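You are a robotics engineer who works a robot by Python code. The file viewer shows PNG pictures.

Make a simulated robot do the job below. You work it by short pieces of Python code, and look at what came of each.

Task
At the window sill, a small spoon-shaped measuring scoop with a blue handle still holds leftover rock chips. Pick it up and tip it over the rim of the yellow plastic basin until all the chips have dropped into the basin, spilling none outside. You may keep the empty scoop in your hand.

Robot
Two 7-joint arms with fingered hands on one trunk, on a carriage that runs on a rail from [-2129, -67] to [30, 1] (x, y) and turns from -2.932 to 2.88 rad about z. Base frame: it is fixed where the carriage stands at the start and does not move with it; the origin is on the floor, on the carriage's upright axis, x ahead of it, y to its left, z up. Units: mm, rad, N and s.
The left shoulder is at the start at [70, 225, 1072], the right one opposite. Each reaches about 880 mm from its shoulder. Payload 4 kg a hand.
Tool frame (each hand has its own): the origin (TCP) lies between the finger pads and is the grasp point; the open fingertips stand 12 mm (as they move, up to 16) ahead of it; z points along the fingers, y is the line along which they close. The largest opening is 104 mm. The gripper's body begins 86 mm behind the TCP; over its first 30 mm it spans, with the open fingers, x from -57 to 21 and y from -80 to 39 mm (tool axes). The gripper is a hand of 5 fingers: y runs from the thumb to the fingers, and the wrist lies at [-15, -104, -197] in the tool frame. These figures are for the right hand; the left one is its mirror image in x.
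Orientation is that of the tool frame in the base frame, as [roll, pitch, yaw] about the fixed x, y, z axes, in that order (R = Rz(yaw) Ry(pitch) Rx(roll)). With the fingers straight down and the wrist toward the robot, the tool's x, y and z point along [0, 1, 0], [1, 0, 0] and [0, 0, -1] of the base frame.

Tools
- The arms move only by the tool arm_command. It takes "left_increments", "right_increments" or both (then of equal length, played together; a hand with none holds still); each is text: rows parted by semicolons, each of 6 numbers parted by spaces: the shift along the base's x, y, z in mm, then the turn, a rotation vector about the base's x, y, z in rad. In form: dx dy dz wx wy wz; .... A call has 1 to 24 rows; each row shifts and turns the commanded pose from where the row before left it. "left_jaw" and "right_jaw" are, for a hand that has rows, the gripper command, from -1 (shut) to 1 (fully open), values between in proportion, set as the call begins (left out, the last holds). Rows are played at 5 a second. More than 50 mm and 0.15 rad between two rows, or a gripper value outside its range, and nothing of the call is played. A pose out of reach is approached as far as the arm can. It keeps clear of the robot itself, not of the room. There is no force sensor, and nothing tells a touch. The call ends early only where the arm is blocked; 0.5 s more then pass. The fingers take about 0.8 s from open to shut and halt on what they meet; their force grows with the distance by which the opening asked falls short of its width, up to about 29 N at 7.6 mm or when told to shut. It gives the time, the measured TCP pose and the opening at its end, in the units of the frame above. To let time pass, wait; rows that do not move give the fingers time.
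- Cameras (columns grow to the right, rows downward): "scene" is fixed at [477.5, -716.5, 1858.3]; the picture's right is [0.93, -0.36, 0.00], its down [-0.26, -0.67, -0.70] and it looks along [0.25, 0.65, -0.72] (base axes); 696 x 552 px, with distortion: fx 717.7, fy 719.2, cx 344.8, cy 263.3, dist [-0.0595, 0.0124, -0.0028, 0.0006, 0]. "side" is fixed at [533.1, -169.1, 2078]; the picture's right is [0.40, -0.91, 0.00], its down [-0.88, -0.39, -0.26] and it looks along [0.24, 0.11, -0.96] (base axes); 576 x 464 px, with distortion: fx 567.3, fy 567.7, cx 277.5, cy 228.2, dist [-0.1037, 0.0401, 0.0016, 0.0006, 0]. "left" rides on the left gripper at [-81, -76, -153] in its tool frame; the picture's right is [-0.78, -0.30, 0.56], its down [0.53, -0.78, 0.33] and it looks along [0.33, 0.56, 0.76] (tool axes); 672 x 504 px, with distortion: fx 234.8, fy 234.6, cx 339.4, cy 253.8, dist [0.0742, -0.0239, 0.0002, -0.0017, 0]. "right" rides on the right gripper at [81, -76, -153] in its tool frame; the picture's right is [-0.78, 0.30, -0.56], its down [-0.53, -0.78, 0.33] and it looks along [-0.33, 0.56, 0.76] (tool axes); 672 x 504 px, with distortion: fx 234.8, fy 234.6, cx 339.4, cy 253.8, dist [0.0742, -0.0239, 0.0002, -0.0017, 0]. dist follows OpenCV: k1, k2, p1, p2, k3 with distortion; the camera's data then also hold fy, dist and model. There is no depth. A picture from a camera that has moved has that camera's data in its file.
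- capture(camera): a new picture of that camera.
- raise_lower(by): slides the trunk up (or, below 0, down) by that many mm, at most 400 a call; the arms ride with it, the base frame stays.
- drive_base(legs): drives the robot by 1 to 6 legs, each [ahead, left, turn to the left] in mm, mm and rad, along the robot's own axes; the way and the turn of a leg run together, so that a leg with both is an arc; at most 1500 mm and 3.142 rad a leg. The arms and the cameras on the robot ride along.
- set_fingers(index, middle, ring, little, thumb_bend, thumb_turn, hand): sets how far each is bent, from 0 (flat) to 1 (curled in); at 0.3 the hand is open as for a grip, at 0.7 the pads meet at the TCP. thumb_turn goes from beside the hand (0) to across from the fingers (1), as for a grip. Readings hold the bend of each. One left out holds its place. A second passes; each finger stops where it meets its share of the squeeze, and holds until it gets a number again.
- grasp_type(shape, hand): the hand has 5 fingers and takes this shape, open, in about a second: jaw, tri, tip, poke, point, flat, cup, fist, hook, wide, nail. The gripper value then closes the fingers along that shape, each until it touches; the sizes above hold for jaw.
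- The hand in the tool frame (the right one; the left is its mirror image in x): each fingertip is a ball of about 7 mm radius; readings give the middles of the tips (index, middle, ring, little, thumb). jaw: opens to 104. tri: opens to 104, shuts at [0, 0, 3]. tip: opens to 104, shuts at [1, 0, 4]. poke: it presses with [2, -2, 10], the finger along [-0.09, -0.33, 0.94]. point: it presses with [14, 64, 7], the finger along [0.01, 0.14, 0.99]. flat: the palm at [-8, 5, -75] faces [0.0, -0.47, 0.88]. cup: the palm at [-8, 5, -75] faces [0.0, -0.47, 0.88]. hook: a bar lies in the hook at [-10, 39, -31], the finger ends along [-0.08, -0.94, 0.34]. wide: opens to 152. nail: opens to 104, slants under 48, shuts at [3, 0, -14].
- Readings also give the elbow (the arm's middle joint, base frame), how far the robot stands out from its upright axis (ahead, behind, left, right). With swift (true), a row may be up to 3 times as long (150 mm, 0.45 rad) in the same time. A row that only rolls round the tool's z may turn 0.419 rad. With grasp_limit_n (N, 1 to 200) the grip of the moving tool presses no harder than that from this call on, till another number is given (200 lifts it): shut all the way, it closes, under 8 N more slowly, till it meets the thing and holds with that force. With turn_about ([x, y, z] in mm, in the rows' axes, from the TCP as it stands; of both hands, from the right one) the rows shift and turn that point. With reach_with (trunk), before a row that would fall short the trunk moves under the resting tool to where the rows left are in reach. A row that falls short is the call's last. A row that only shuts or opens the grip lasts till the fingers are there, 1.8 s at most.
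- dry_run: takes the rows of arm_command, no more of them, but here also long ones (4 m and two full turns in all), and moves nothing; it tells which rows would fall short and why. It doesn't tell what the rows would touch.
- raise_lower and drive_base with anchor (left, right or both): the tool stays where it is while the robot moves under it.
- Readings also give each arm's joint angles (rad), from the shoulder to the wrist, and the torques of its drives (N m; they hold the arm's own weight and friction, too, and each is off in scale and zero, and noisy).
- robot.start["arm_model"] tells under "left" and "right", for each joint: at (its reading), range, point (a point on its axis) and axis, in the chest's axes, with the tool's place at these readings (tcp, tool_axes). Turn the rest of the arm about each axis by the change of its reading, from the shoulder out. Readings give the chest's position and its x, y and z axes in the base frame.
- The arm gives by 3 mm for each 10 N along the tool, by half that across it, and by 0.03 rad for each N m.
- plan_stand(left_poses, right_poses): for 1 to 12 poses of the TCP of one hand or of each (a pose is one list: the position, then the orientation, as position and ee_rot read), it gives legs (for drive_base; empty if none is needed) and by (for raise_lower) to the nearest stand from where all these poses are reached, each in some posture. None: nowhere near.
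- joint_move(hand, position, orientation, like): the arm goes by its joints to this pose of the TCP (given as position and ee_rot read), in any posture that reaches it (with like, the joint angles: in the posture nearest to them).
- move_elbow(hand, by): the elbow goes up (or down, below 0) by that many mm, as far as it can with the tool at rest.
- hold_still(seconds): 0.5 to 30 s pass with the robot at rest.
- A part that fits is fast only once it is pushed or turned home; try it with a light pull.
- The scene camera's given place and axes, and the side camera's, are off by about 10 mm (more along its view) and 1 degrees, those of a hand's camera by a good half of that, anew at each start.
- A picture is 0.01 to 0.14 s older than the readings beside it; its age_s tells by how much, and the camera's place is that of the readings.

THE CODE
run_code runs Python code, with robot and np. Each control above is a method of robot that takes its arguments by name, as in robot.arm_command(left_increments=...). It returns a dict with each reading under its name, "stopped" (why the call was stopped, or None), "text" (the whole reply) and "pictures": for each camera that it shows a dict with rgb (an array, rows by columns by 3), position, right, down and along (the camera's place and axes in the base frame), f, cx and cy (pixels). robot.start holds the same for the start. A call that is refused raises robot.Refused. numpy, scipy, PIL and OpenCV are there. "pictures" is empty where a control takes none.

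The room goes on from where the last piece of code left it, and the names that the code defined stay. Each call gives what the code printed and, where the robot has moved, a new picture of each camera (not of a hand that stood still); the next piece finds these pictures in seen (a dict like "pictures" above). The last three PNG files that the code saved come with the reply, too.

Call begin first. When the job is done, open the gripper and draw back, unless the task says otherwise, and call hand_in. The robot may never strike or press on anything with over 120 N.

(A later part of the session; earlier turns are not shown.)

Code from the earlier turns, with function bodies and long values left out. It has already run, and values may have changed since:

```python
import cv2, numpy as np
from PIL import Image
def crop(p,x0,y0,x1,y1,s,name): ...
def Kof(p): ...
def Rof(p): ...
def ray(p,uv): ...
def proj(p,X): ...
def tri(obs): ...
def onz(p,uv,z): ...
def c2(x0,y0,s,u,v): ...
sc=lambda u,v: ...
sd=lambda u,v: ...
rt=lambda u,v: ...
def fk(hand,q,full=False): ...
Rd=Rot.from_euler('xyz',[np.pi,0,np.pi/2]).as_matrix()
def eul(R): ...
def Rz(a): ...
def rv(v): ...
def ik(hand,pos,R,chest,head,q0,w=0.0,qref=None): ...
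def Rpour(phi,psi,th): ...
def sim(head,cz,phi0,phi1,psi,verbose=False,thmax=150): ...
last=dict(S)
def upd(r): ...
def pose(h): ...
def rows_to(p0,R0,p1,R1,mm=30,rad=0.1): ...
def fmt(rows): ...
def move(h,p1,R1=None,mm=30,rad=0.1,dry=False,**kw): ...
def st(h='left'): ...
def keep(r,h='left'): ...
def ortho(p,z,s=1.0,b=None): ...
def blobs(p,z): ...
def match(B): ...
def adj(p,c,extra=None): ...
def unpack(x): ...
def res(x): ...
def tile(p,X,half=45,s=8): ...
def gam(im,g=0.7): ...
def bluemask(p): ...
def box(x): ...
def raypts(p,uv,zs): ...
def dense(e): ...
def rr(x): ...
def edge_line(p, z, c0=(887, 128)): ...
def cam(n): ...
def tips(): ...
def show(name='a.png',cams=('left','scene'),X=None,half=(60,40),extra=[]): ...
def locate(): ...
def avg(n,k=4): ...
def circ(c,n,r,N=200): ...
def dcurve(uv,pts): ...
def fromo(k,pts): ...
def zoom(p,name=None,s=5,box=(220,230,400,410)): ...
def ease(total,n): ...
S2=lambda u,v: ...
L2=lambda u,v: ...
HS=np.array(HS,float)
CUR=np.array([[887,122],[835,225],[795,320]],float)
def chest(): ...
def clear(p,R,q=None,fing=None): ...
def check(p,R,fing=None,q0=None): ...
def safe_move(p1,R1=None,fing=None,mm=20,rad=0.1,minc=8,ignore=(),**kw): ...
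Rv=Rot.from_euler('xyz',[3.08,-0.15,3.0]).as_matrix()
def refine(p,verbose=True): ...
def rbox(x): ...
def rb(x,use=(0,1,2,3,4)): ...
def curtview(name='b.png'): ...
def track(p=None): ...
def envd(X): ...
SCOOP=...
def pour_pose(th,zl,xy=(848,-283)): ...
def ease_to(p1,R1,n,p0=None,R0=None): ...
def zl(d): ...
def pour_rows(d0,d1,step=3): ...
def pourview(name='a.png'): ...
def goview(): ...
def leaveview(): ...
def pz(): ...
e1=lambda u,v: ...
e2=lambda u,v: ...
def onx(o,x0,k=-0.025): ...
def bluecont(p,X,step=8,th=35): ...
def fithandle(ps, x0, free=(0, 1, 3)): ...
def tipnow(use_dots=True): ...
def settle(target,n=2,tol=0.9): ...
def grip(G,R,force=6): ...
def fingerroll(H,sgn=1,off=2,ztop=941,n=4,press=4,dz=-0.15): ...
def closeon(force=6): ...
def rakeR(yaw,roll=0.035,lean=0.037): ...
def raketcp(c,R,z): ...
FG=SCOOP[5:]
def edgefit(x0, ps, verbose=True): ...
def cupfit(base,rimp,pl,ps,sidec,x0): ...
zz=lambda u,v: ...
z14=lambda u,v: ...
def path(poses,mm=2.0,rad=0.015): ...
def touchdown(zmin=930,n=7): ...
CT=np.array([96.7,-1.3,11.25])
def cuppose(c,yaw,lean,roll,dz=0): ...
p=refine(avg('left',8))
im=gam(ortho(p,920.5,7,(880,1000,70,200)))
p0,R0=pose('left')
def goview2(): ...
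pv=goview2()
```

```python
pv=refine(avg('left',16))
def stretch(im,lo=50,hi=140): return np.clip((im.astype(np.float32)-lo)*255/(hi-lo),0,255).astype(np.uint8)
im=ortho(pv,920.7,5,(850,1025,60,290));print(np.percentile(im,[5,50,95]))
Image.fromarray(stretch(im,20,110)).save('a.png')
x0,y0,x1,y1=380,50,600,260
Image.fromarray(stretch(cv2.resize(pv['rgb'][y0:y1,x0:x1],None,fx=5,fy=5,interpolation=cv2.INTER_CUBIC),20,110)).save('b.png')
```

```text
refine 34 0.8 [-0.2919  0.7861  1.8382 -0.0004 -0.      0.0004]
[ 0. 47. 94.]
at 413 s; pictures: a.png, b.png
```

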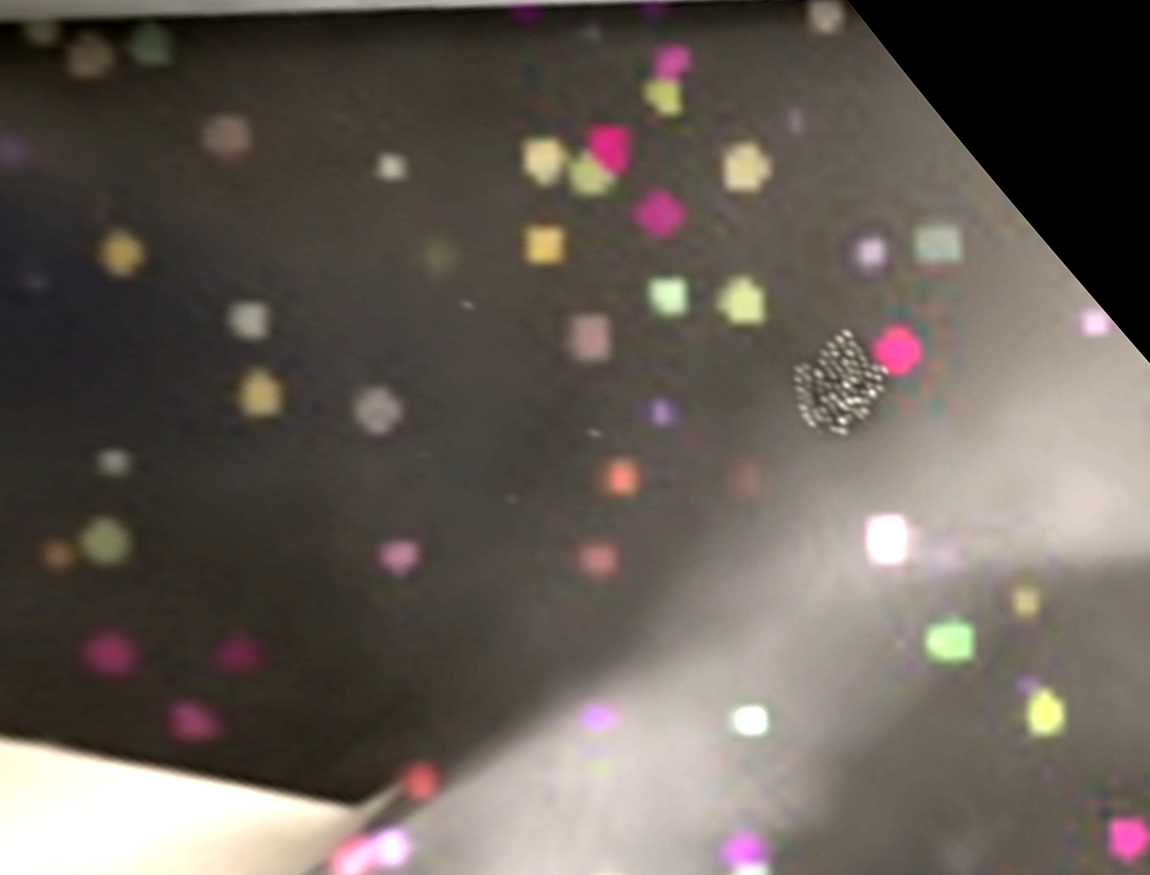

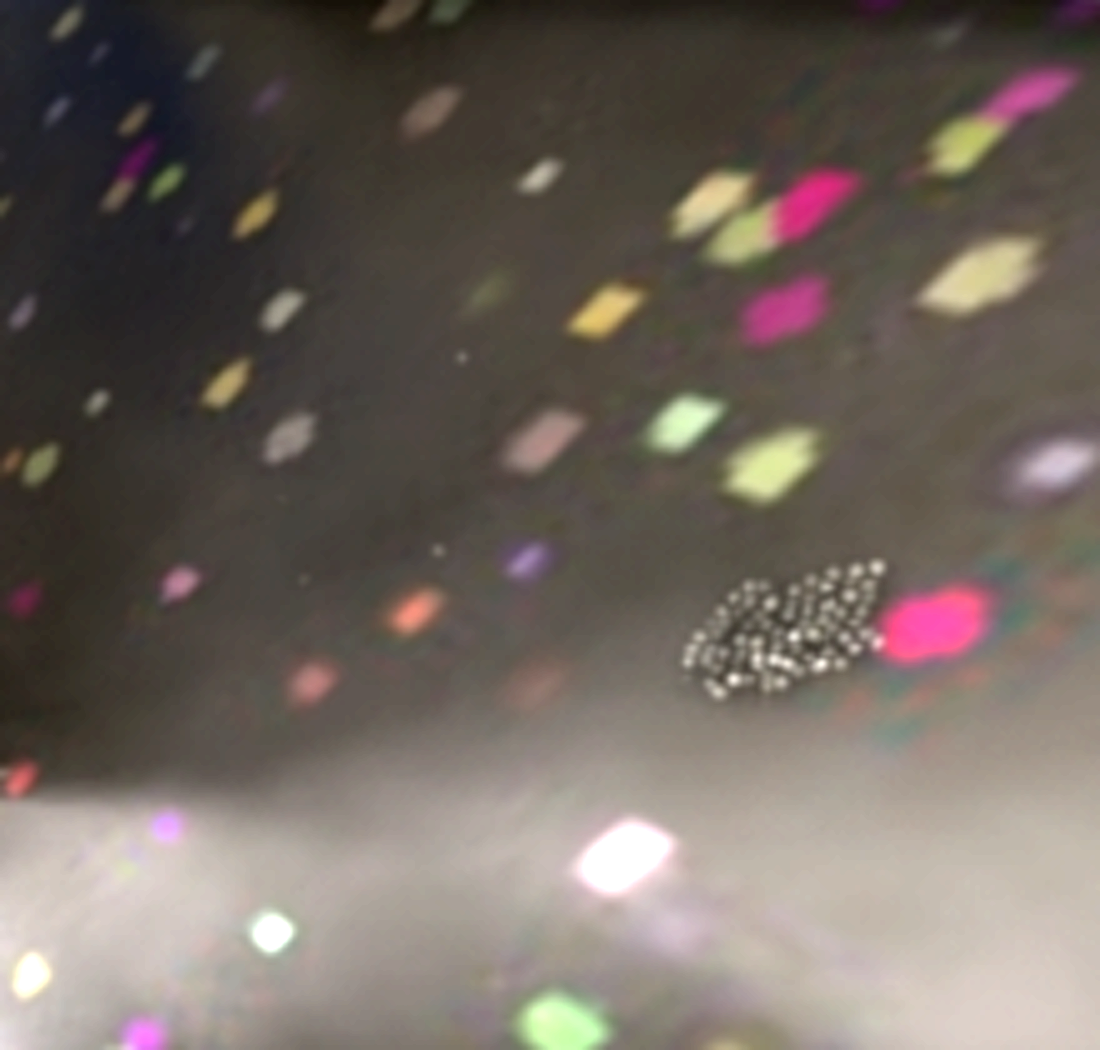

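```python
q0=np.array([1.178, 1.337, -1.292, 0.939, 1.14, -0.897, 0.874])
for c in ([962,194],[930,200],[933,180]):
    for yaw in (-0.2,0,0.12,0.25,0.4,0.55):
        p,R=cuppose(c,yaw,-0.09,0);q,e,cl=check(p,R,SCOOP,q0)
        print(c,yaw,p.round(0),e,{k:cl[k] for k in('wall','curt')},q.round(2))
print(HS)
```

```text
[962, 194] -0.2 [944. 100. 941.] 0.0 {'wall': 27.0, 'curt': -42.0} [ 1.09  1.53 -1.32  0.94  1.66 -0.72  0.2 ]
[962, 194] 0 [963.  99. 941.] 0.0 {'wall': 12.0, 'curt': -38.0} [ 1.11  1.46 -1.29  0.88  1.44 -0.78  0.49]
[962, 194] 0.12 [975. 100. 941.] 0.0 {'wall': 1.0, 'curt': -40.0} [ 1.13  1.41 -1.28  0.82  1.33 -0.82  0.63]
[962, 194] 0.25 [987. 102. 941.] 0.0 {'wall': -12.0, 'curt': -41.0} [ 1.17  1.35 -1.27  0.73  1.23 -0.88  0.75]
[962, 194] 0.4 [1000.  107.  941.] 0.0 {'wall': -25.0, 'curt': -32.0} [ 1.23  1.26 -1.28  0.58  1.14 -0.93  0.85]
[962, 194] 0.55 [1013.  113.  941.] 0.0 {'wall': -37.0, 'curt': -18.0} [ 1.31  1.11 -1.31  0.3   1.09 -0.94  0.87]
[930, 200] -0.2 [912. 106. 941.] 0.0 {'wall': 59.0, 'curt': -29.0} [ 1.14  1.65 -1.43  1.15  1.61 -0.68  0.34]
[930, 200] 0 [931. 105. 941.] 0.0 {'wall': 44.0, 'curt': -35.0} [ 1.11  1.59 -1.37  1.11  1.39 -0.75  0.65]
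[930, 200] 0.12 [943. 106. 941.] 0.0 {'wall': 33.0, 'curt': -38.0} [ 1.12  1.54 -1.34  1.06  1.29 -0.8   0.79]
[930, 200] 0.25 [955. 108. 941.] 0.0 {'wall': 20.0, 'curt': -36.0} [ 1.13  1.49 -1.32  1.    1.2  -0.87  0.92]
[930, 200] 0.4 [968. 113. 941.] 0.0 {'wall': 7.0, 'curt': -33.0} [ 1.15  1.42 -1.31  0.9   1.12 -0.95  1.04]
[930, 200] 0.55 [981. 119. 941.] 0.0 {'wall': -5.0, 'curt': -27.0} [ 1.19  1.34 -1.3   0.77  1.05 -1.02  1.13]
[933, 180] -0.2 [915.  86. 941.] 0.0 {'wall': 57.0, 'curt': -23.0} [ 1.12  1.61 -1.39  1.15  1.55 -0.7   0.39]
[933, 180] 0 [934.  85. 941.] 0.0 {'wall': 42.0, 'curt': -23.0} [ 1.12  1.55 -1.34  1.1   1.35 -0.77  0.68]
[933, 180] 0.12 [946.  86. 941.] 0.0 {'wall': 30.0, 'curt': -23.0} [ 1.13  1.5  -1.32  1.05  1.25 -0.83  0.82]
[933, 180] 0.25 [958.  88. 941.] 0.0 {'wall': 18.0, 'curt': -21.0} [ 1.14  1.45 -1.31  0.98  1.16 -0.9   0.95]
[933, 180] 0.4 [971.  93. 941.] 0.0 {'wall': 5.0, 'curt': -14.0} [ 1.17  1.38 -1.3   0.88  1.09 -0.97  1.06]
[933, 180] 0.55 [984.  99. 941.] 0.0 {'wall': -7.0, 'curt': -8.0} [ 1.22  1.3  -1.31  0.74  1.03 -1.04  1.14]
[[  -8.   25.  -72.   16.]
 [  -8.    5.  -90.   16.]
 [  -8.  -15. -105.   16.]
 [  -8.  -35. -118.   16.]
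 [  16.   25.  -72.   16.]
 [  16.    5.  -90.   16.]
 [  16.  -15. -105.   16.]
 [  16.  -35. -118.   16.]
 [  41.   25.  -72.   16.]
 [  41.    5.  -90.   16.]
 [  41.  -15. -105.   16.]
 [  41.  -35. -118.   16.]
 [  15.  -55. -130.   42.]
 [  15.  -71. -153.   45.]
 [  15. -104. -197.   58.]
 [ -81.  -80. -160.   30.]
 [ -50.  -78. -158.   18.]
 [  -5.  -35.  -75.   20.]
 [  -2.  -35.  -45.   16.]]
at 413 s; pictures: none, as the robot has not moved
```

```python
print(CUR)
ch,hd=chest()
for c in ([932,178],[938,162]):
  for yaw in (0.12,0.25,0.35,0.45):
    p,R=cuppose(c,yaw,-0.03,0)
    for dq in (0,-0.3,-0.6):
        qq=q0.copy();qq[2]-=dq;qq[1]+=0
        q,e,cl=check(p,R,SCOOP,qq);el=fk('left',q,True)[2][3]@Rz(hd).T+ch
        print(c,yaw,dq,p.round(0),e,{k:cl[k] for k in('wall','curt')},'handonly',clear(p,R,None,SCOOP)['curt'],q.round(2),el.round(0))
```

```text
[[887. 122.]
 [835. 225.]
 [795. 320.]]
[932, 178] 0.12 0 [945.  83. 934.] 0.0 {'wall': 31.0, 'curt': -12.0} handonly -12.0 [ 1.13  1.48 -1.33  1.05  1.18 -0.88  0.85] [ 555.  228. 1190.]
[932, 178] 0.12 -0.3 [945.  83. 934.] 0.0 {'wall': 31.0, 'curt': -12.0} handonly -12.0 [ 0.98  1.47 -1.15  1.05  1.16 -0.89  0.84] [ 554.  228. 1185.]
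[932, 178] 0.12 -0.6 [945.  83. 934.] 0.0 {'wall': 31.0, 'curt': -12.0} handonly -12.0 [ 0.83  1.46 -0.97  1.05  1.13 -0.91  0.83] [ 553.  229. 1180.]
[932, 178] 0.25 0 [957.  85. 934.] 0.0 {'wall': 19.0, 'curt': -8.0} handonly -8.0 [ 1.15  1.41 -1.32  0.96  1.11 -0.94  0.95] [ 562.  210. 1183.]
[932, 178] 0.25 -0.3 [957.  85. 934.] 0.0 {'wall': 19.0, 'curt': -8.0} handonly -8.0 [ 1.01  1.41 -1.13  0.96  1.07 -0.97  0.94] [ 562.  211. 1176.]
[932, 178] 0.25 -0.6 [957.  85. 934.] 0.0 {'wall': 19.0, 'curt': -8.0} handonly -8.0 [ 0.87  1.39 -0.94  0.96  1.03 -0.99  0.92] [ 561.  211. 1167.]
[932, 178] 0.35 0 [966.  88. 934.] 0.0 {'wall': 9.0, 'curt': -3.0} handonly -3.0 [ 1.18  1.36 -1.31  0.89  1.07 -0.99  1.02] [ 569.  195. 1178.]
[932, 178] 0.35 -0.3 [966.  88. 934.] 0.0 {'wall': 9.0, 'curt': -3.0} handonly -3.0 [ 1.05  1.35 -1.12  0.89  1.01 -1.02  1.  ] [ 567.  195. 1169.]
[932, 178] 0.35 -0.6 [966.  88. 934.] 0.0 {'wall': 9.0, 'curt': -3.0} handonly -3.0 [ 0.92  1.34 -0.92  0.89  0.95 -1.05  0.97] [ 566.  195. 1160.]
[932, 178] 0.45 0 [975.  92. 934.] 0.0 {'wall': 1.0, 'curt': 0.0} handonly 0.0 [ 1.21  1.31 -1.32  0.79  1.03 -1.04  1.07] [ 574.  177. 1174.]
[932, 178] 0.45 -0.3 [975.  92. 934.] 0.0 {'wall': 1.0, 'curt': 0.0} handonly 0.0 [ 1.09  1.3  -1.12  0.79  0.96 -1.07  1.05] [ 573.  177. 1164.]
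[932, 178] 0.45 -0.6 [975.  92. 934.] 0.0 {'wall': 1.0, 'curt': 0.0} handonly 0.0 [ 0.98  1.28 -0.92  0.79  0.88 -1.1   1.02] [ 572.  176. 1154.]
[938, 162] 0.12 0 [951.  67. 934.] 0.0 {'wall': 26.0, 'curt': 2.0} handonly 2.0 [ 1.15  1.43 -1.31  1.01  1.16 -0.9   0.84] [ 561.  214. 1184.]
[938, 162] 0.12 -0.3 [951.  67. 934.] 0.0 {'wall': 26.0, 'curt': 2.0} handonly 2.0 [ 1.    1.42 -1.13  1.01  1.13 -0.92  0.83] [ 560.  215. 1178.]
[938, 162] 0.12 -0.6 [951.  67. 934.] 0.0 {'wall': 26.0, 'curt': 2.0} handonly 2.0 [ 0.86  1.41 -0.94  1.01  1.09 -0.94  0.82] [ 559.  215. 1170.]
[938, 162] 0.25 0 [963.  69. 934.] 0.0 {'wall': 13.0, 'curt': 8.0} handonly 8.0 [ 1.17  1.37 -1.31  0.92  1.09 -0.96  0.94] [ 568.  195. 1178.]
[938, 162] 0.25 -0.3 [963.  69. 934.] 0.0 {'wall': 13.0, 'curt': 8.0} handonly 8.0 [ 1.04  1.36 -1.12  0.92  1.04 -0.99  0.93] [ 567.  196. 1169.]
[938, 162] 0.25 -0.6 [963.  69. 934.] 0.0 {'wall': 13.0, 'curt': 8.0} handonly 8.0 [ 0.91  1.34 -0.92  0.92  0.98 -1.02  0.9 ] [ 566.  196. 1160.]
[938, 162] 0.35 0 [972.  72. 934.] 0.0 {'wall': 4.0, 'curt': 11.0} handonly 11.0 [ 1.2   1.31 -1.31  0.83  1.05 -1.    1.01] [ 574.  179. 1174.]
[938, 162] 0.35 -0.3 [972.  72. 934.] 0.0 {'wall': 4.0, 'curt': 11.0} handonly 11.0 [ 1.08  1.3  -1.12  0.83  0.98 -1.03  0.98] [ 573.  179. 1164.]
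[938, 162] 0.35 -0.6 [972.  72. 934.] 0.0 {'wall': 4.0, 'curt': 11.0} handonly 11.0 [ 0.97  1.28 -0.92  0.83  0.91 -1.07  0.96] [ 571.  178. 1154.]
[938, 162] 0.45 0 [981.  76. 934.] 0.0 {'wall': -5.0, 'curt': 15.0} handonly 15.0 [ 1.23  1.25 -1.32  0.73  1.02 -1.04  1.06] [ 579.  159. 1171.]
[938, 162] 0.45 -0.3 [981.  76. 934.] 0.0 {'wall': -5.0, 'curt': 15.0} handonly 15.0 [ 1.13  1.24 -1.12  0.73  0.93 -1.07  1.03] [ 578.  159. 1161.]
[938, 162] 0.45 -0.6 [981.  76. 934.] 0.0 {'wall': -5.0, 'curt': 15.0} handonly 15.0 [ 1.03  1.22 -0.93  0.73  0.84 -1.1   1.  ] [ 577.  158. 1150.]
at 413 s; pictures: none, as the robot has not moved
```

```python
for P,R in [([805,100,990],Rv),([825,50,1000],Rz(0.9)@Rd),([835,20,975],Rz(0.4)@Rd)]:
    safe_move(P,R,SCOOP,mm=15,rad=0.08)
R=Rz(0.12)@Rd
safe_move([845,10,945],R,SCOOP,mm=8,minc=4)
pL=cam('left');pS=avg('scene',4)
pp,RR=pose('left')
def drawcup(p,ct,s=10,half=30):
    pp,RR=pose('left');C=pp+RR@ct
    im,(x0,y0,s)=tile(p,C,half,s);im=gam(im).copy()
    a=np.linspace(0,2*np.pi,40)
    for r_,dz in((16.5,0),(11.7,-14.5)):
        X=C+(np.c_[r_*np.cos(a),r_*np.sin(a),np.full(40,dz)])@RR.T
        for u,v in (proj(p,X)-[x0,y0])*s+(s-1)/2: cv2.circle(im,(int(u),int(v)),1,(255,0,0),-1)
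    return im
Image.fromarray(np.hstack([drawcup(pL,CT),drawcup(pS,CT),drawcup(avg('side',4),CT)])).save('a.png');st('left')
```

```text
left position [848.0, 9.4, 943.9]
left ee_rot [-3.137, -0.001, 1.694]
left grip_width 12.1
left joint angles [1.454, 1.566, -1.648, 1.559, 0.948, -1.119, 1.272]
left elbow [543.8, 254.6, 1201.9]
chest [28.6, 0.6, 1207.2] [28.5, -0.5, -0.951] t 419.4
at 419 s; pictures: scene, left, side, a.png
```

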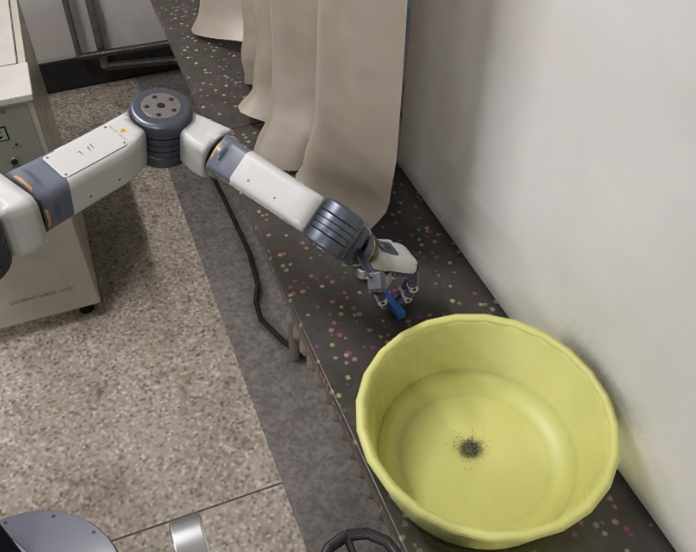

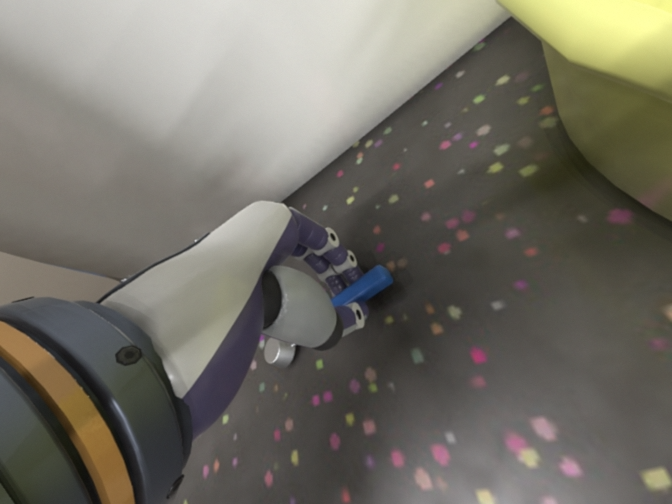

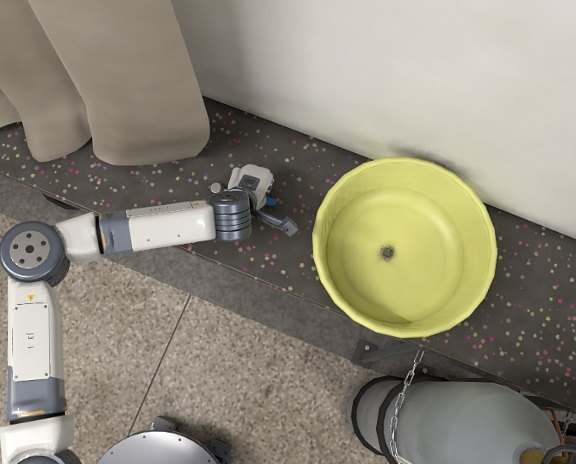

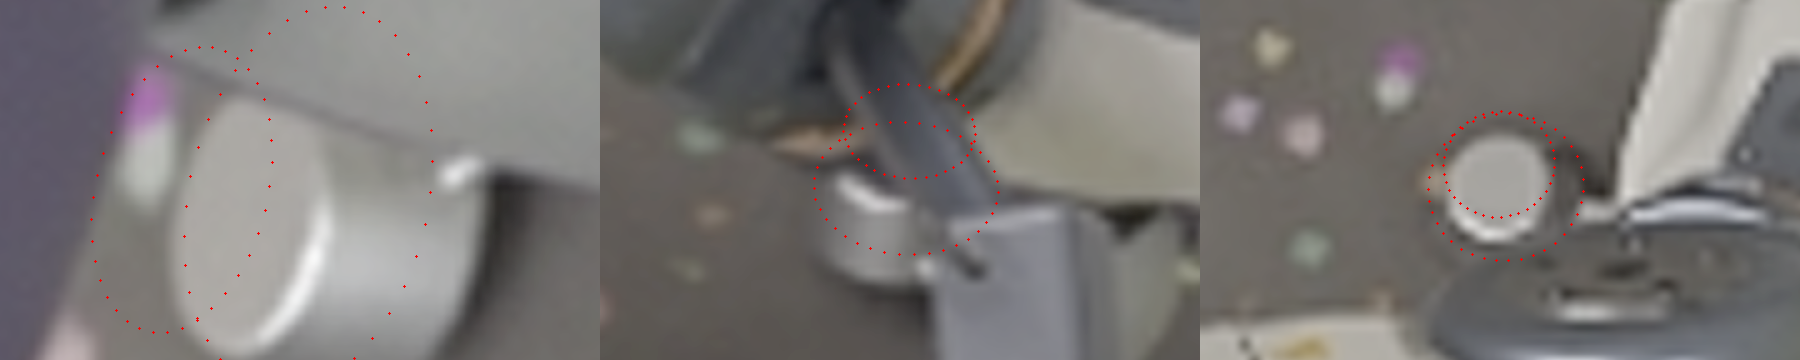

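```python
p0,R0=pose('left')
path([(np.r_[p0[:2],934.0],R0)],mm=1.0)
touchdown(zmin=931.5,n=3)
print(last['left_grip_width'],last['left_fingertips'])
pL=cam('left');a=drawcup(pL,CT)
upd(robot.arm_command(left_increments='0 0 0 0 0 0;0 0 0 0 0 0',left_jaw=-0.6));upd(robot.arm_command(left_increments='0 0 0 0 0 0;0 0 0 0 0 0',left_jaw=-0.35))
pL2=cam('left')
Image.fromarray(np.hstack([zoom(pL),zoom(pL2)])).save('a.png');st('left')
```

```text
[846.1, 7.1, 932.7] [ 0.  -0.2  0.2 -0.1  0.1 -0.1 -0. ]
[845.2, 10.6, 932.0] [-0.7  0.7 -0.5  0.3  0.1 -0.2  0. ]
[845.1, 10.7, 931.9] [-1.2 -0.1 -0.8 -0.1  0.1 -0.2  0. ]
12.1 [[-9.1, 13.1, 3.4], [8.6, 13.5, 4.4], [26.4, -5.1, -64.1], [37.2, -7.2, -68.7], [-1.2, -12.2, 3.2]]
left position [845.2, 9.6, 932.0]
left ee_rot [-3.139, 0.001, 1.694]
left grip_width 33.2
left joint angles [1.429, 1.559, -1.66, 1.557, 0.935, -1.091, 1.304]
left elbow [543.0, 252.7, 1202.7]
chest [28.2, 0.6, 1207.2] [28.5, -0.5, -0.951] t 426.0
at 426 s; pictures: scene, left, side, a.png
```

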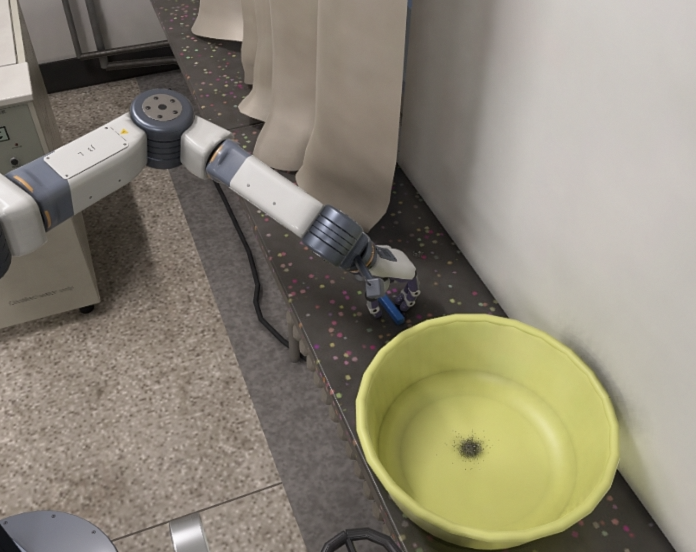

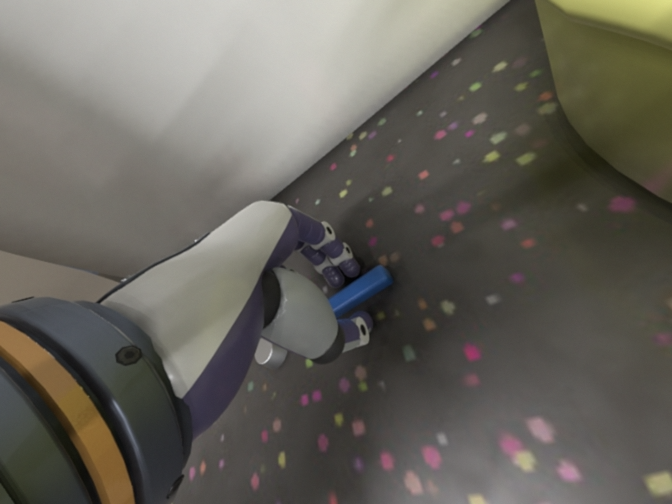

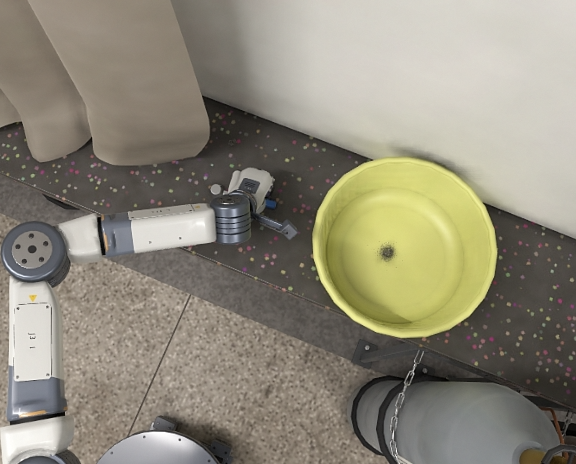

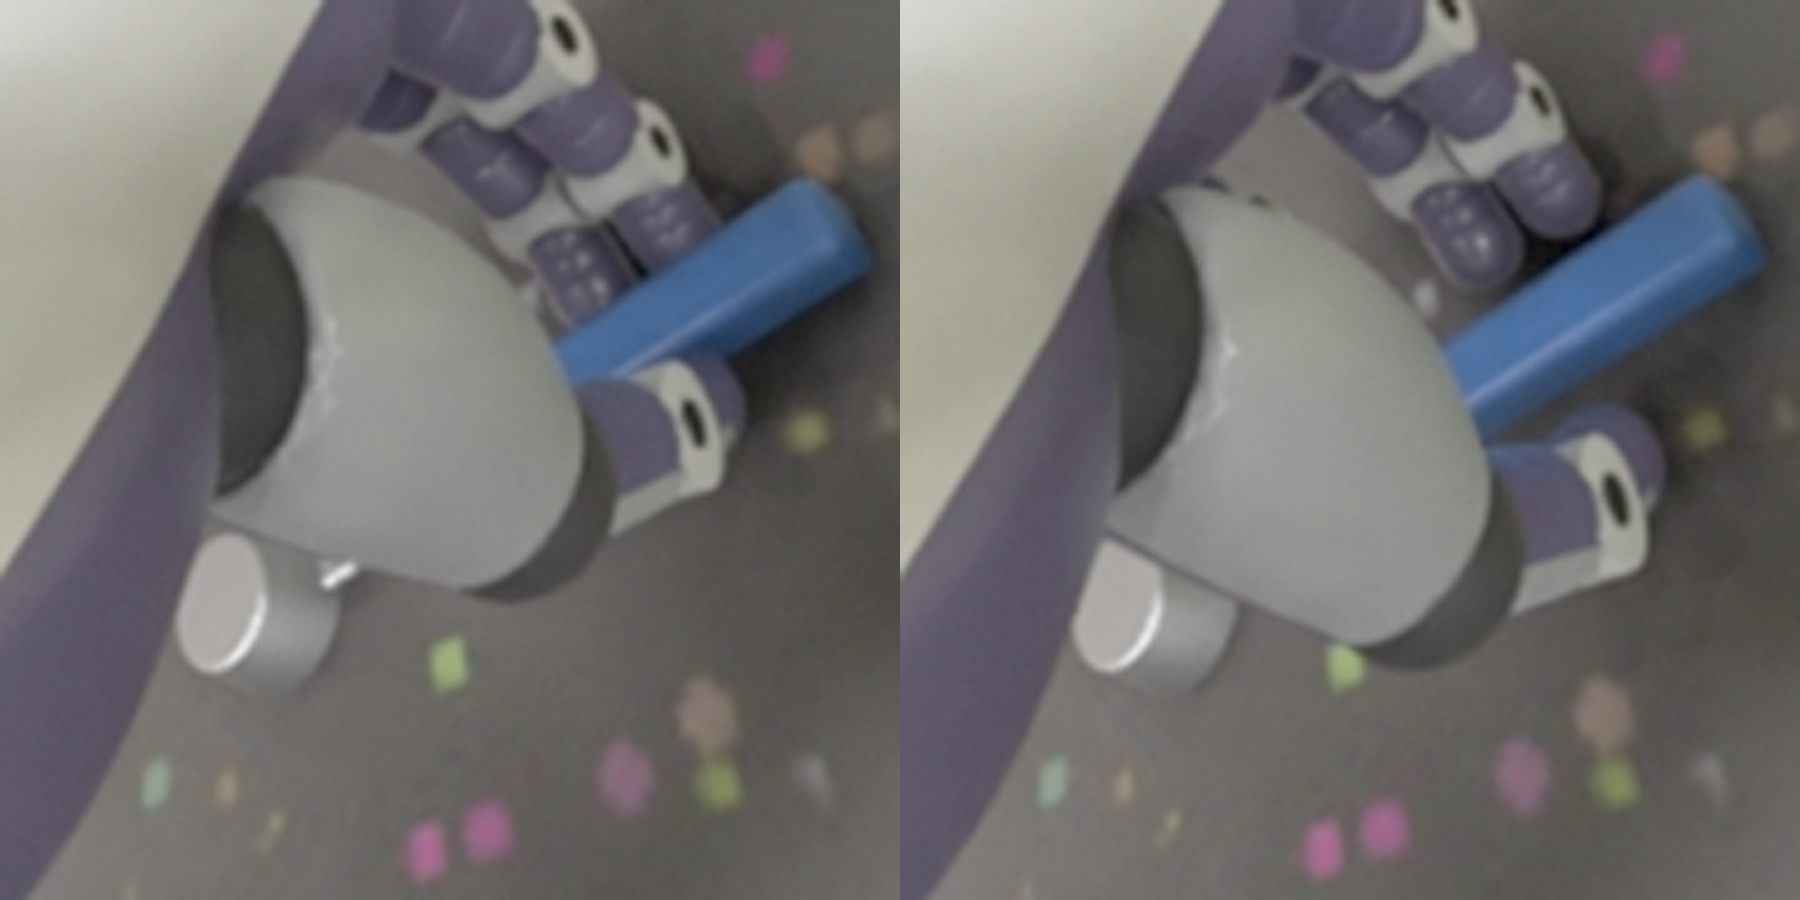

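```python
p0,R0=pose('left')
ax=Rz(0.12)@np.array([0,1,0.])
Rg=rakeR(0.12,0.0,0.08)
G=p0-15*ax;G[2]=932.0
path([(p0+[0,0,5],R0),(G+[0,0,5],Rg)],mm=2,rad=0.015)
ps=[refine(avg('left',4)),avg('scene',4),avg('side',4)]
H=fithandle(ps[:2],[845,15,926.8,0.12,74.8,14.6,13.2,0,0,3.3]);print(pose('left')[0],G)
zoom(ps[0],'a.png')
```

```text
refine 36 0.1 [-0.5051  0.4242  0.9174 -0.0007 -0.0003  0.0005]
handle [846.068  15.216 926.8     0.147  74.8    14.6    13.2     0.      0.      3.3  ] mad 0.51
[846.8  -6.2 935.1] [846.9957  -5.2921 932.    ]
at 429 s; pictures: scene, left, side, a.png
```

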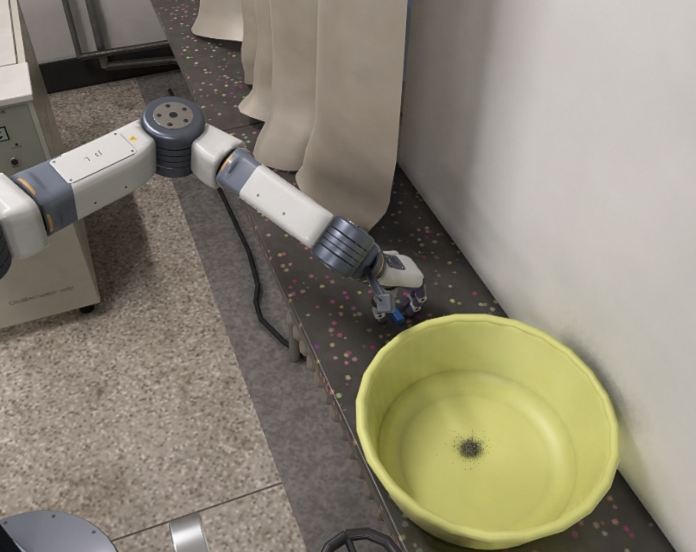

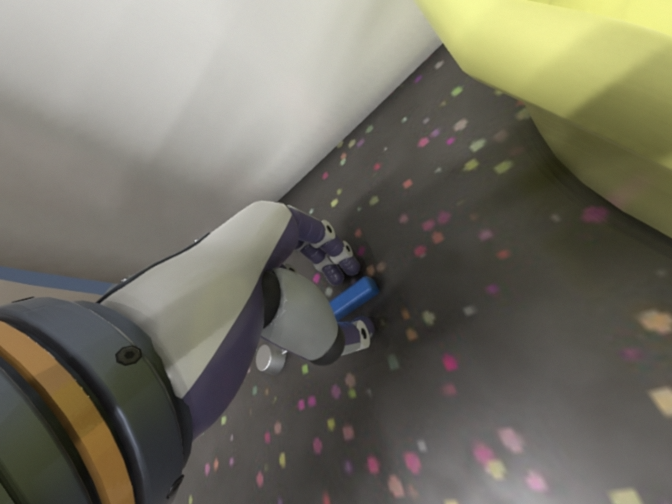

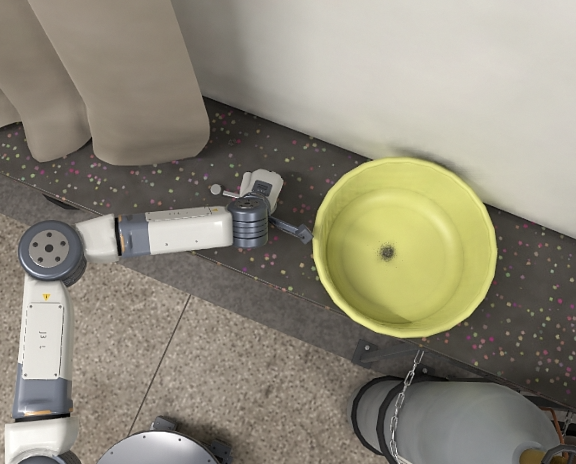

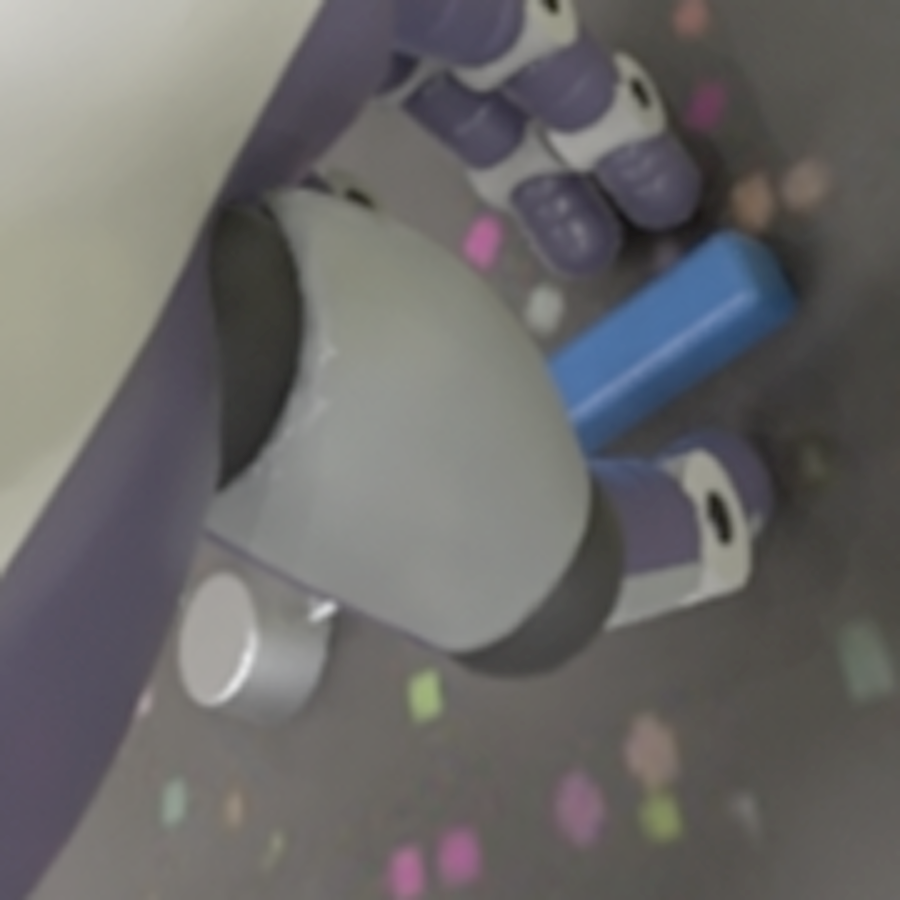

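```python
print(check(*pose('left'),SCOOP)[1:])
G=np.array([848.3,-3.5,932.3]);settle(G+[0,0,2],1)
touchdown(zmin=931.3,n=4)
closeon(6)
ps=[refine(avg('left',4)),avg('scene',4),avg('side',4)]
def cupfit_draw(ps,C,name='a.png',R=np.eye(3),s=12,half=22):
    ims=[]
    for p in ps:
        im,(x0,y0,s)=tile(p,C+[0,0,7],half,s);im=gam(im).copy();a=np.linspace(0,2*np.pi,40)
        for r_,dz in((16.5,0),(11.7,14.5)):
            X=C+(np.c_[r_*np.cos(a),r_*np.sin(a),np.full(40,dz)])@R.T
            for u,v in (proj(p,X)-[x0,y0])*s+(s-1)/2: cv2.circle(im,(int(u),int(v)),1,(255,0,0),-1)
        ims.append(im)
    Image.fromarray(np.hstack(ims)).save(name)
C=np.array([846-91.5*np.sin(.13),15.2+91.5*np.cos(.13),920.3]);cupfit_draw(ps,C);print(C);zoom(ps[0],'b.png')
```

```text
(np.float64(0.0), {'sill': -1.0, 'wall': 133.0, 'curt': 84.0, 'basin': 21.0, 'cyl': 329.0, 'reg': 440.0})
n 37 rms 0.1 tcp by dots [846.3036  -5.829  935.9721] reading [846.8  -6.2 935.1] drot [-0.001  -0.0001  0.0006]
[849.8, -3.6, 934.2] [ 0.2 -1.  -0.3  0.  -0.2 -0.   0.1]
[848.8, -3.1, 932.2] [-0.2 -1.1 -0.5 -0.1  0.  -0.   0.1]
[848.4, -3.4, 932.9] [-1.   0.1 -0.9  0.6  0.2 -0.2  0. ]
[848.3, -4.6, 933.9] [-1.4 -0.2 -2.2  0.1  0.3 -0.4  0. ]
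grip [848.6, -3.3, 932.4] 11.4 [[-9.1, 11.6, 3.7], [8.9, 11.7, 4.0], [25.3, -3.9, -64.8], [37.0, -5.2, -69.7], [0.1, -13.4, 2.5]]
refine 39 0.16 [ 0.0924  0.2777  0.3248 -0.001  -0.0005 -0.0004]
[834.1385 105.9279 920.3   ]
at 436 s; pictures: scene, left, side, a.png, b.png
```

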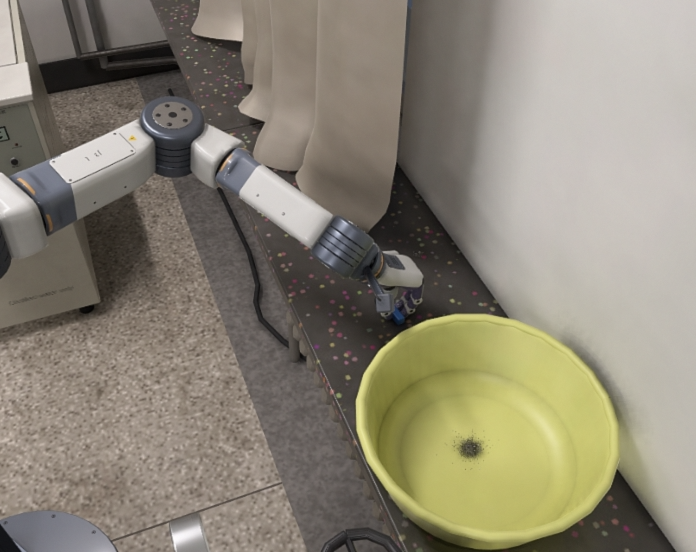

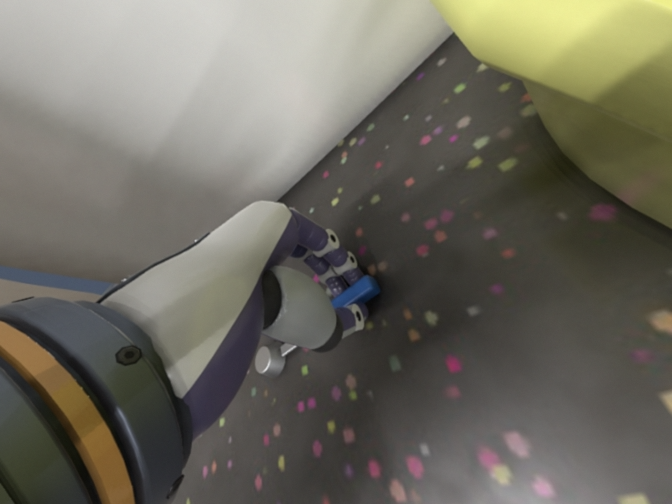

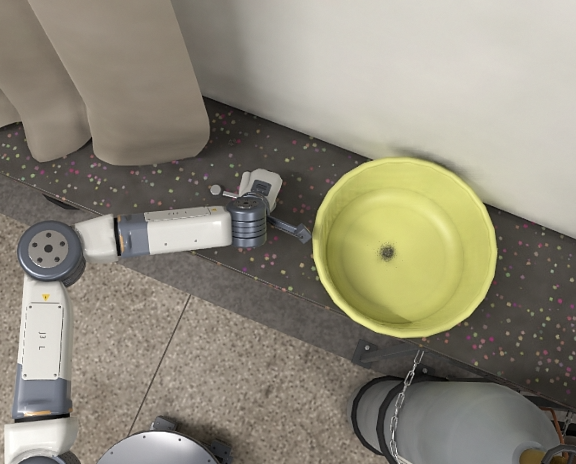

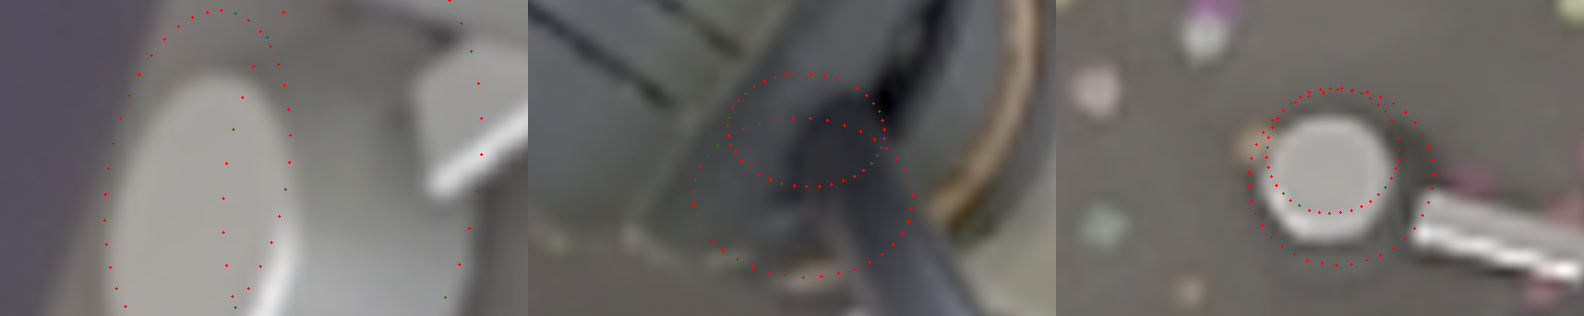

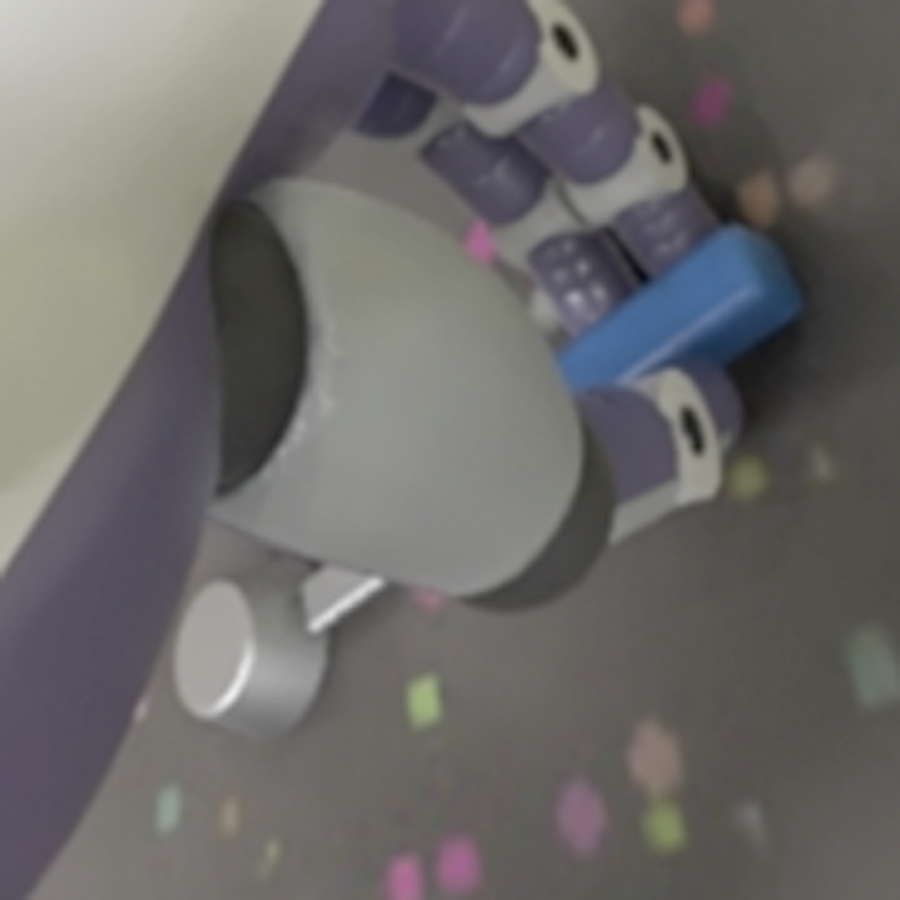

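```python
C=np.ravel(onz(ps[0],np.array([[263.0-0.4,360.0-0.4]]),934.8));print(C);C[2]=920.3
pp,RR=pose('left');CT=RR.T@(C-pp);print(CT,last['left_ee_rot'])
L0=0.08
def cuppose(c,yaw,dlean,roll=0,dz=0):
    R=rakeR(yaw,roll,L0+dlean);p=np.array([c[0],c[1],0.])-R@CT
    tip=CT+16*np.array([np.cos(L0),0,np.sin(L0)]);p[2]=919.8+dz-(R@tip)[2];return p,R
print(cuppose(C,0.12,0)[0],pp)
SC2=np.vstack([FG,[[CT[0],CT[1],CT[2]-9,19],[-20,0,3,9]]])
for c in ([932,180],[959,186],[932,194]):
    for yaw in (0,0.12,0.25,0.35):
      for dl in (0,-0.04):
        p,R=cuppose(c,yaw,dl,0);q,e,cl=check(p,R,SC2,q0)
        print(c,yaw,dl,p.round(0),e,{k:cl[k] for k in('wall','curt')})
```

```text
Traceback (most recent call last):
  File "code102", line 1, in <module>
    C=np.ravel(onz(ps[0],np.array([[263.0-0.4,360.0-0.4]]),934.8));print(C);C[2]=920.3
               ~~~^^^^^^^^^^^^^^^^^^^^^^^^^^^^^^^^^^^^^^^^^^^^^^^
  File "code2", line 21, in onz
    o,d=ray(p,uv); return (o+d*(z-o[2])/d[2]).round(1)
        ~~~^^^^^^
  File "code2", line 8, in ray
    n=cv2.undistortPointsIter(np.array([[uv]],float),Kof(p),np.array(p['dist'],float),None,None,(cv2.TERM_CRITERIA_COUNT|cv2.TERM_CRITERIA_EPS,100,1e-9))[0,0]
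      ~~~~~~~~~~~~~~~~~~~~~~~^^^^^^^^^^^^^^^^^^^^^^^^^^^^^^^^^^^^^^^^^^^^^^^^^^^^^^^^^^^^^^^^^^^^^^^^^^^^^^^^^^^^^^^^^^^^^^^^^^^^^^^^^^^^^^^^^^^^^^^^^^^^
cv2.error: OpenCV(4.12.0) /io/opencv/modules/core/src/matrix_transform.cpp:181: error: (-215:Assertion failed) _src.dims() <= 2 && esz <= 32 in function 'transpose'
at 436 s; pictures: none, as the robot has not moved
```

```python
C=onz(ps[0],(262.6,359.6),934.8);print(C);C[2]=920.3
pp,RR=pose('left');CT=RR.T@(C-pp);print(CT,last['left_ee_rot'])
L0=0.08
def cuppose(c,yaw,dlean,roll=0,dz=0):
    R=rakeR(yaw,roll,L0+dlean);p=np.array([c[0],c[1],0.])-R@CT
    tip=CT+16*np.array([np.cos(L0),0,np.sin(L0)]);p[2]=919.8+dz-(R@tip)[2];return p,R
print(cuppose(C,0.12,0)[0],pp)
SC2=np.vstack([FG,[[CT[0],CT[1],CT[2]-9,19],[-20,0,3,9]]])
for c in ([932,180],[959,186],[932,194]):
    for yaw in (0,0.12,0.25,0.35):
      for dl in (0,-0.04):
        p,R=cuppose(c,yaw,dl,0);q,e,cl=check(p,R,SC2,q0)
        print(c,yaw,dl,p.round(0),e,{k:cl[k] for k in('wall','curt')})
```

```text
[828.9 104.9 934.8]
[108.4949  -6.0218  20.8406] [-3.141, -0.08, 1.696]
[848.0245  -3.4028 931.9036] [848.6  -3.3 932.4]
[932, 180] 0 0 [938.  70. 932.] 0.0 {'wall': 39.0, 'curt': 9.0}
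[932, 180] 0 -0.04 [938.  71. 937.] 0.0 {'wall': 39.0, 'curt': 2.0}
[932, 180] 0.12 0 [951.  72. 932.] 0.0 {'wall': 25.0, 'curt': 13.0}
[932, 180] 0.12 -0.04 [951.  72. 937.] 0.0 {'wall': 25.0, 'curt': 5.0}
[932, 180] 0.25 0 [965.  75. 932.] 0.0 {'wall': 11.0, 'curt': 19.0}
[932, 180] 0.25 -0.04 [965.  76. 937.] 0.0 {'wall': 11.0, 'curt': 11.0}
[932, 180] 0.35 0 [975.  79. 932.] 0.0 {'wall': -0.0, 'curt': 22.0}
[932, 180] 0.35 -0.04 [975.  79. 937.] 0.0 {'wall': 0.0, 'curt': 15.0}
[959, 186] 0 0 [965.  76. 932.] 0.0 {'wall': 12.0, 'curt': -5.0}
[959, 186] 0 -0.04 [965.  77. 937.] 0.0 {'wall': 12.0, 'curt': -12.0}
[959, 186] 0.12 0 [978.  78. 932.] 0.0 {'wall': -2.0, 'curt': 1.0}
[959, 186] 0.12 -0.04 [978.  78. 937.] 0.0 {'wall': -2.0, 'curt': -7.0}
[959, 186] 0.25 0 [992.  81. 932.] 0.0 {'wall': -17.0, 'curt': 10.0}
[959, 186] 0.25 -0.04 [992.  82. 937.] 0.0 {'wall': -16.0, 'curt': 1.0}
[959, 186] 0.35 0 [1002.   85.  932.] 0.0 {'wall': -27.0, 'curt': 18.0}
[959, 186] 0.35 -0.04 [1002.   85.  937.] 0.0 {'wall': -27.0, 'curt': 9.0}
[932, 194] 0 0 [938.  84. 932.] 0.0 {'wall': 38.0, 'curt': -3.0}
[932, 194] 0 -0.04 [938.  85. 937.] 0.0 {'wall': 38.0, 'curt': -10.0}
[932, 194] 0.12 0 [951.  86. 932.] 0.0 {'wall': 25.0, 'curt': -1.0}
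[932, 194] 0.12 -0.04 [951.  86. 937.] 0.0 {'wall': 25.0, 'curt': -9.0}
[932, 194] 0.25 0 [965.  89. 932.] 0.0 {'wall': 10.0, 'curt': 5.0}
[932, 194] 0.25 -0.04 [965.  90. 937.] 0.0 {'wall': 10.0, 'curt': -3.0}
[932, 194] 0.35 0 [975.  93. 932.] 0.0 {'wall': -1.0, 'curt': 8.0}
[932, 194] 0.35 -0.04 [975.  93. 937.] 0.0 {'wall': -0.0, 'curt': 1.0}
at 436 s; pictures: none, as the robot has not moved
```

```python
Y=0.12
def go(c,yaw=0.12,dl=-0.02,roll=0.0,dz=0,mm=4,rad=0.02,minc=4):
    p,R=cuppose(c,yaw,dl,roll,dz);q,e,cl=check(p,R,SC2)
    if e>2 or min(v for k,v in cl.items() if k!='sill')<minc: raise RuntimeError((e,cl))
    path([(p,R)],mm=mm,rad=rad)
def cupnow():
    p=refine(avg('left',3),False);pp,RR=pose('left');C=pp+RR@CT
    im,(x0,y0,s)=tile(p,C+[0,0,5],45,7);im=gam(im).copy();a=np.linspace(0,2*np.pi,40)
    Rr=RR@rakeR(0,0,L0).T
    for r_,dz in((16.5,0),(11.7,14.5)):
        X=C+(np.c_[r_*np.cos(a),r_*np.sin(a),np.full(40,dz)])@Rr.T
        for u,v in (proj(p,X)-[x0,y0])*s+(s-1)/2: cv2.circle(im,(int(u),int(v)),1,(255,0,0),-1)
    print('cup model',C.round(1),'tcp',pp,'w',last['left_grip_width']);return im
go(C[:2],dl=-0.01,dz=9,mm=2)
go([915,122],dl=-0.01,dz=11,mm=10)
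a=cupnow()
go([948.5,122],dl=-0.01,roll=0.02,dz=9,mm=8)
b=cupnow()
Image.fromarray(np.hstack([a,b])).save('a.png')
```

```text
cup model [915.8 125.1 930.2] tcp [934.5  16.9 943.7] w 10.7
cup model [948.4 119.8 928.4] tcp [967.8  11.7 941.8] w 10.7
at 441 s; pictures: scene, left, side, a.png
```

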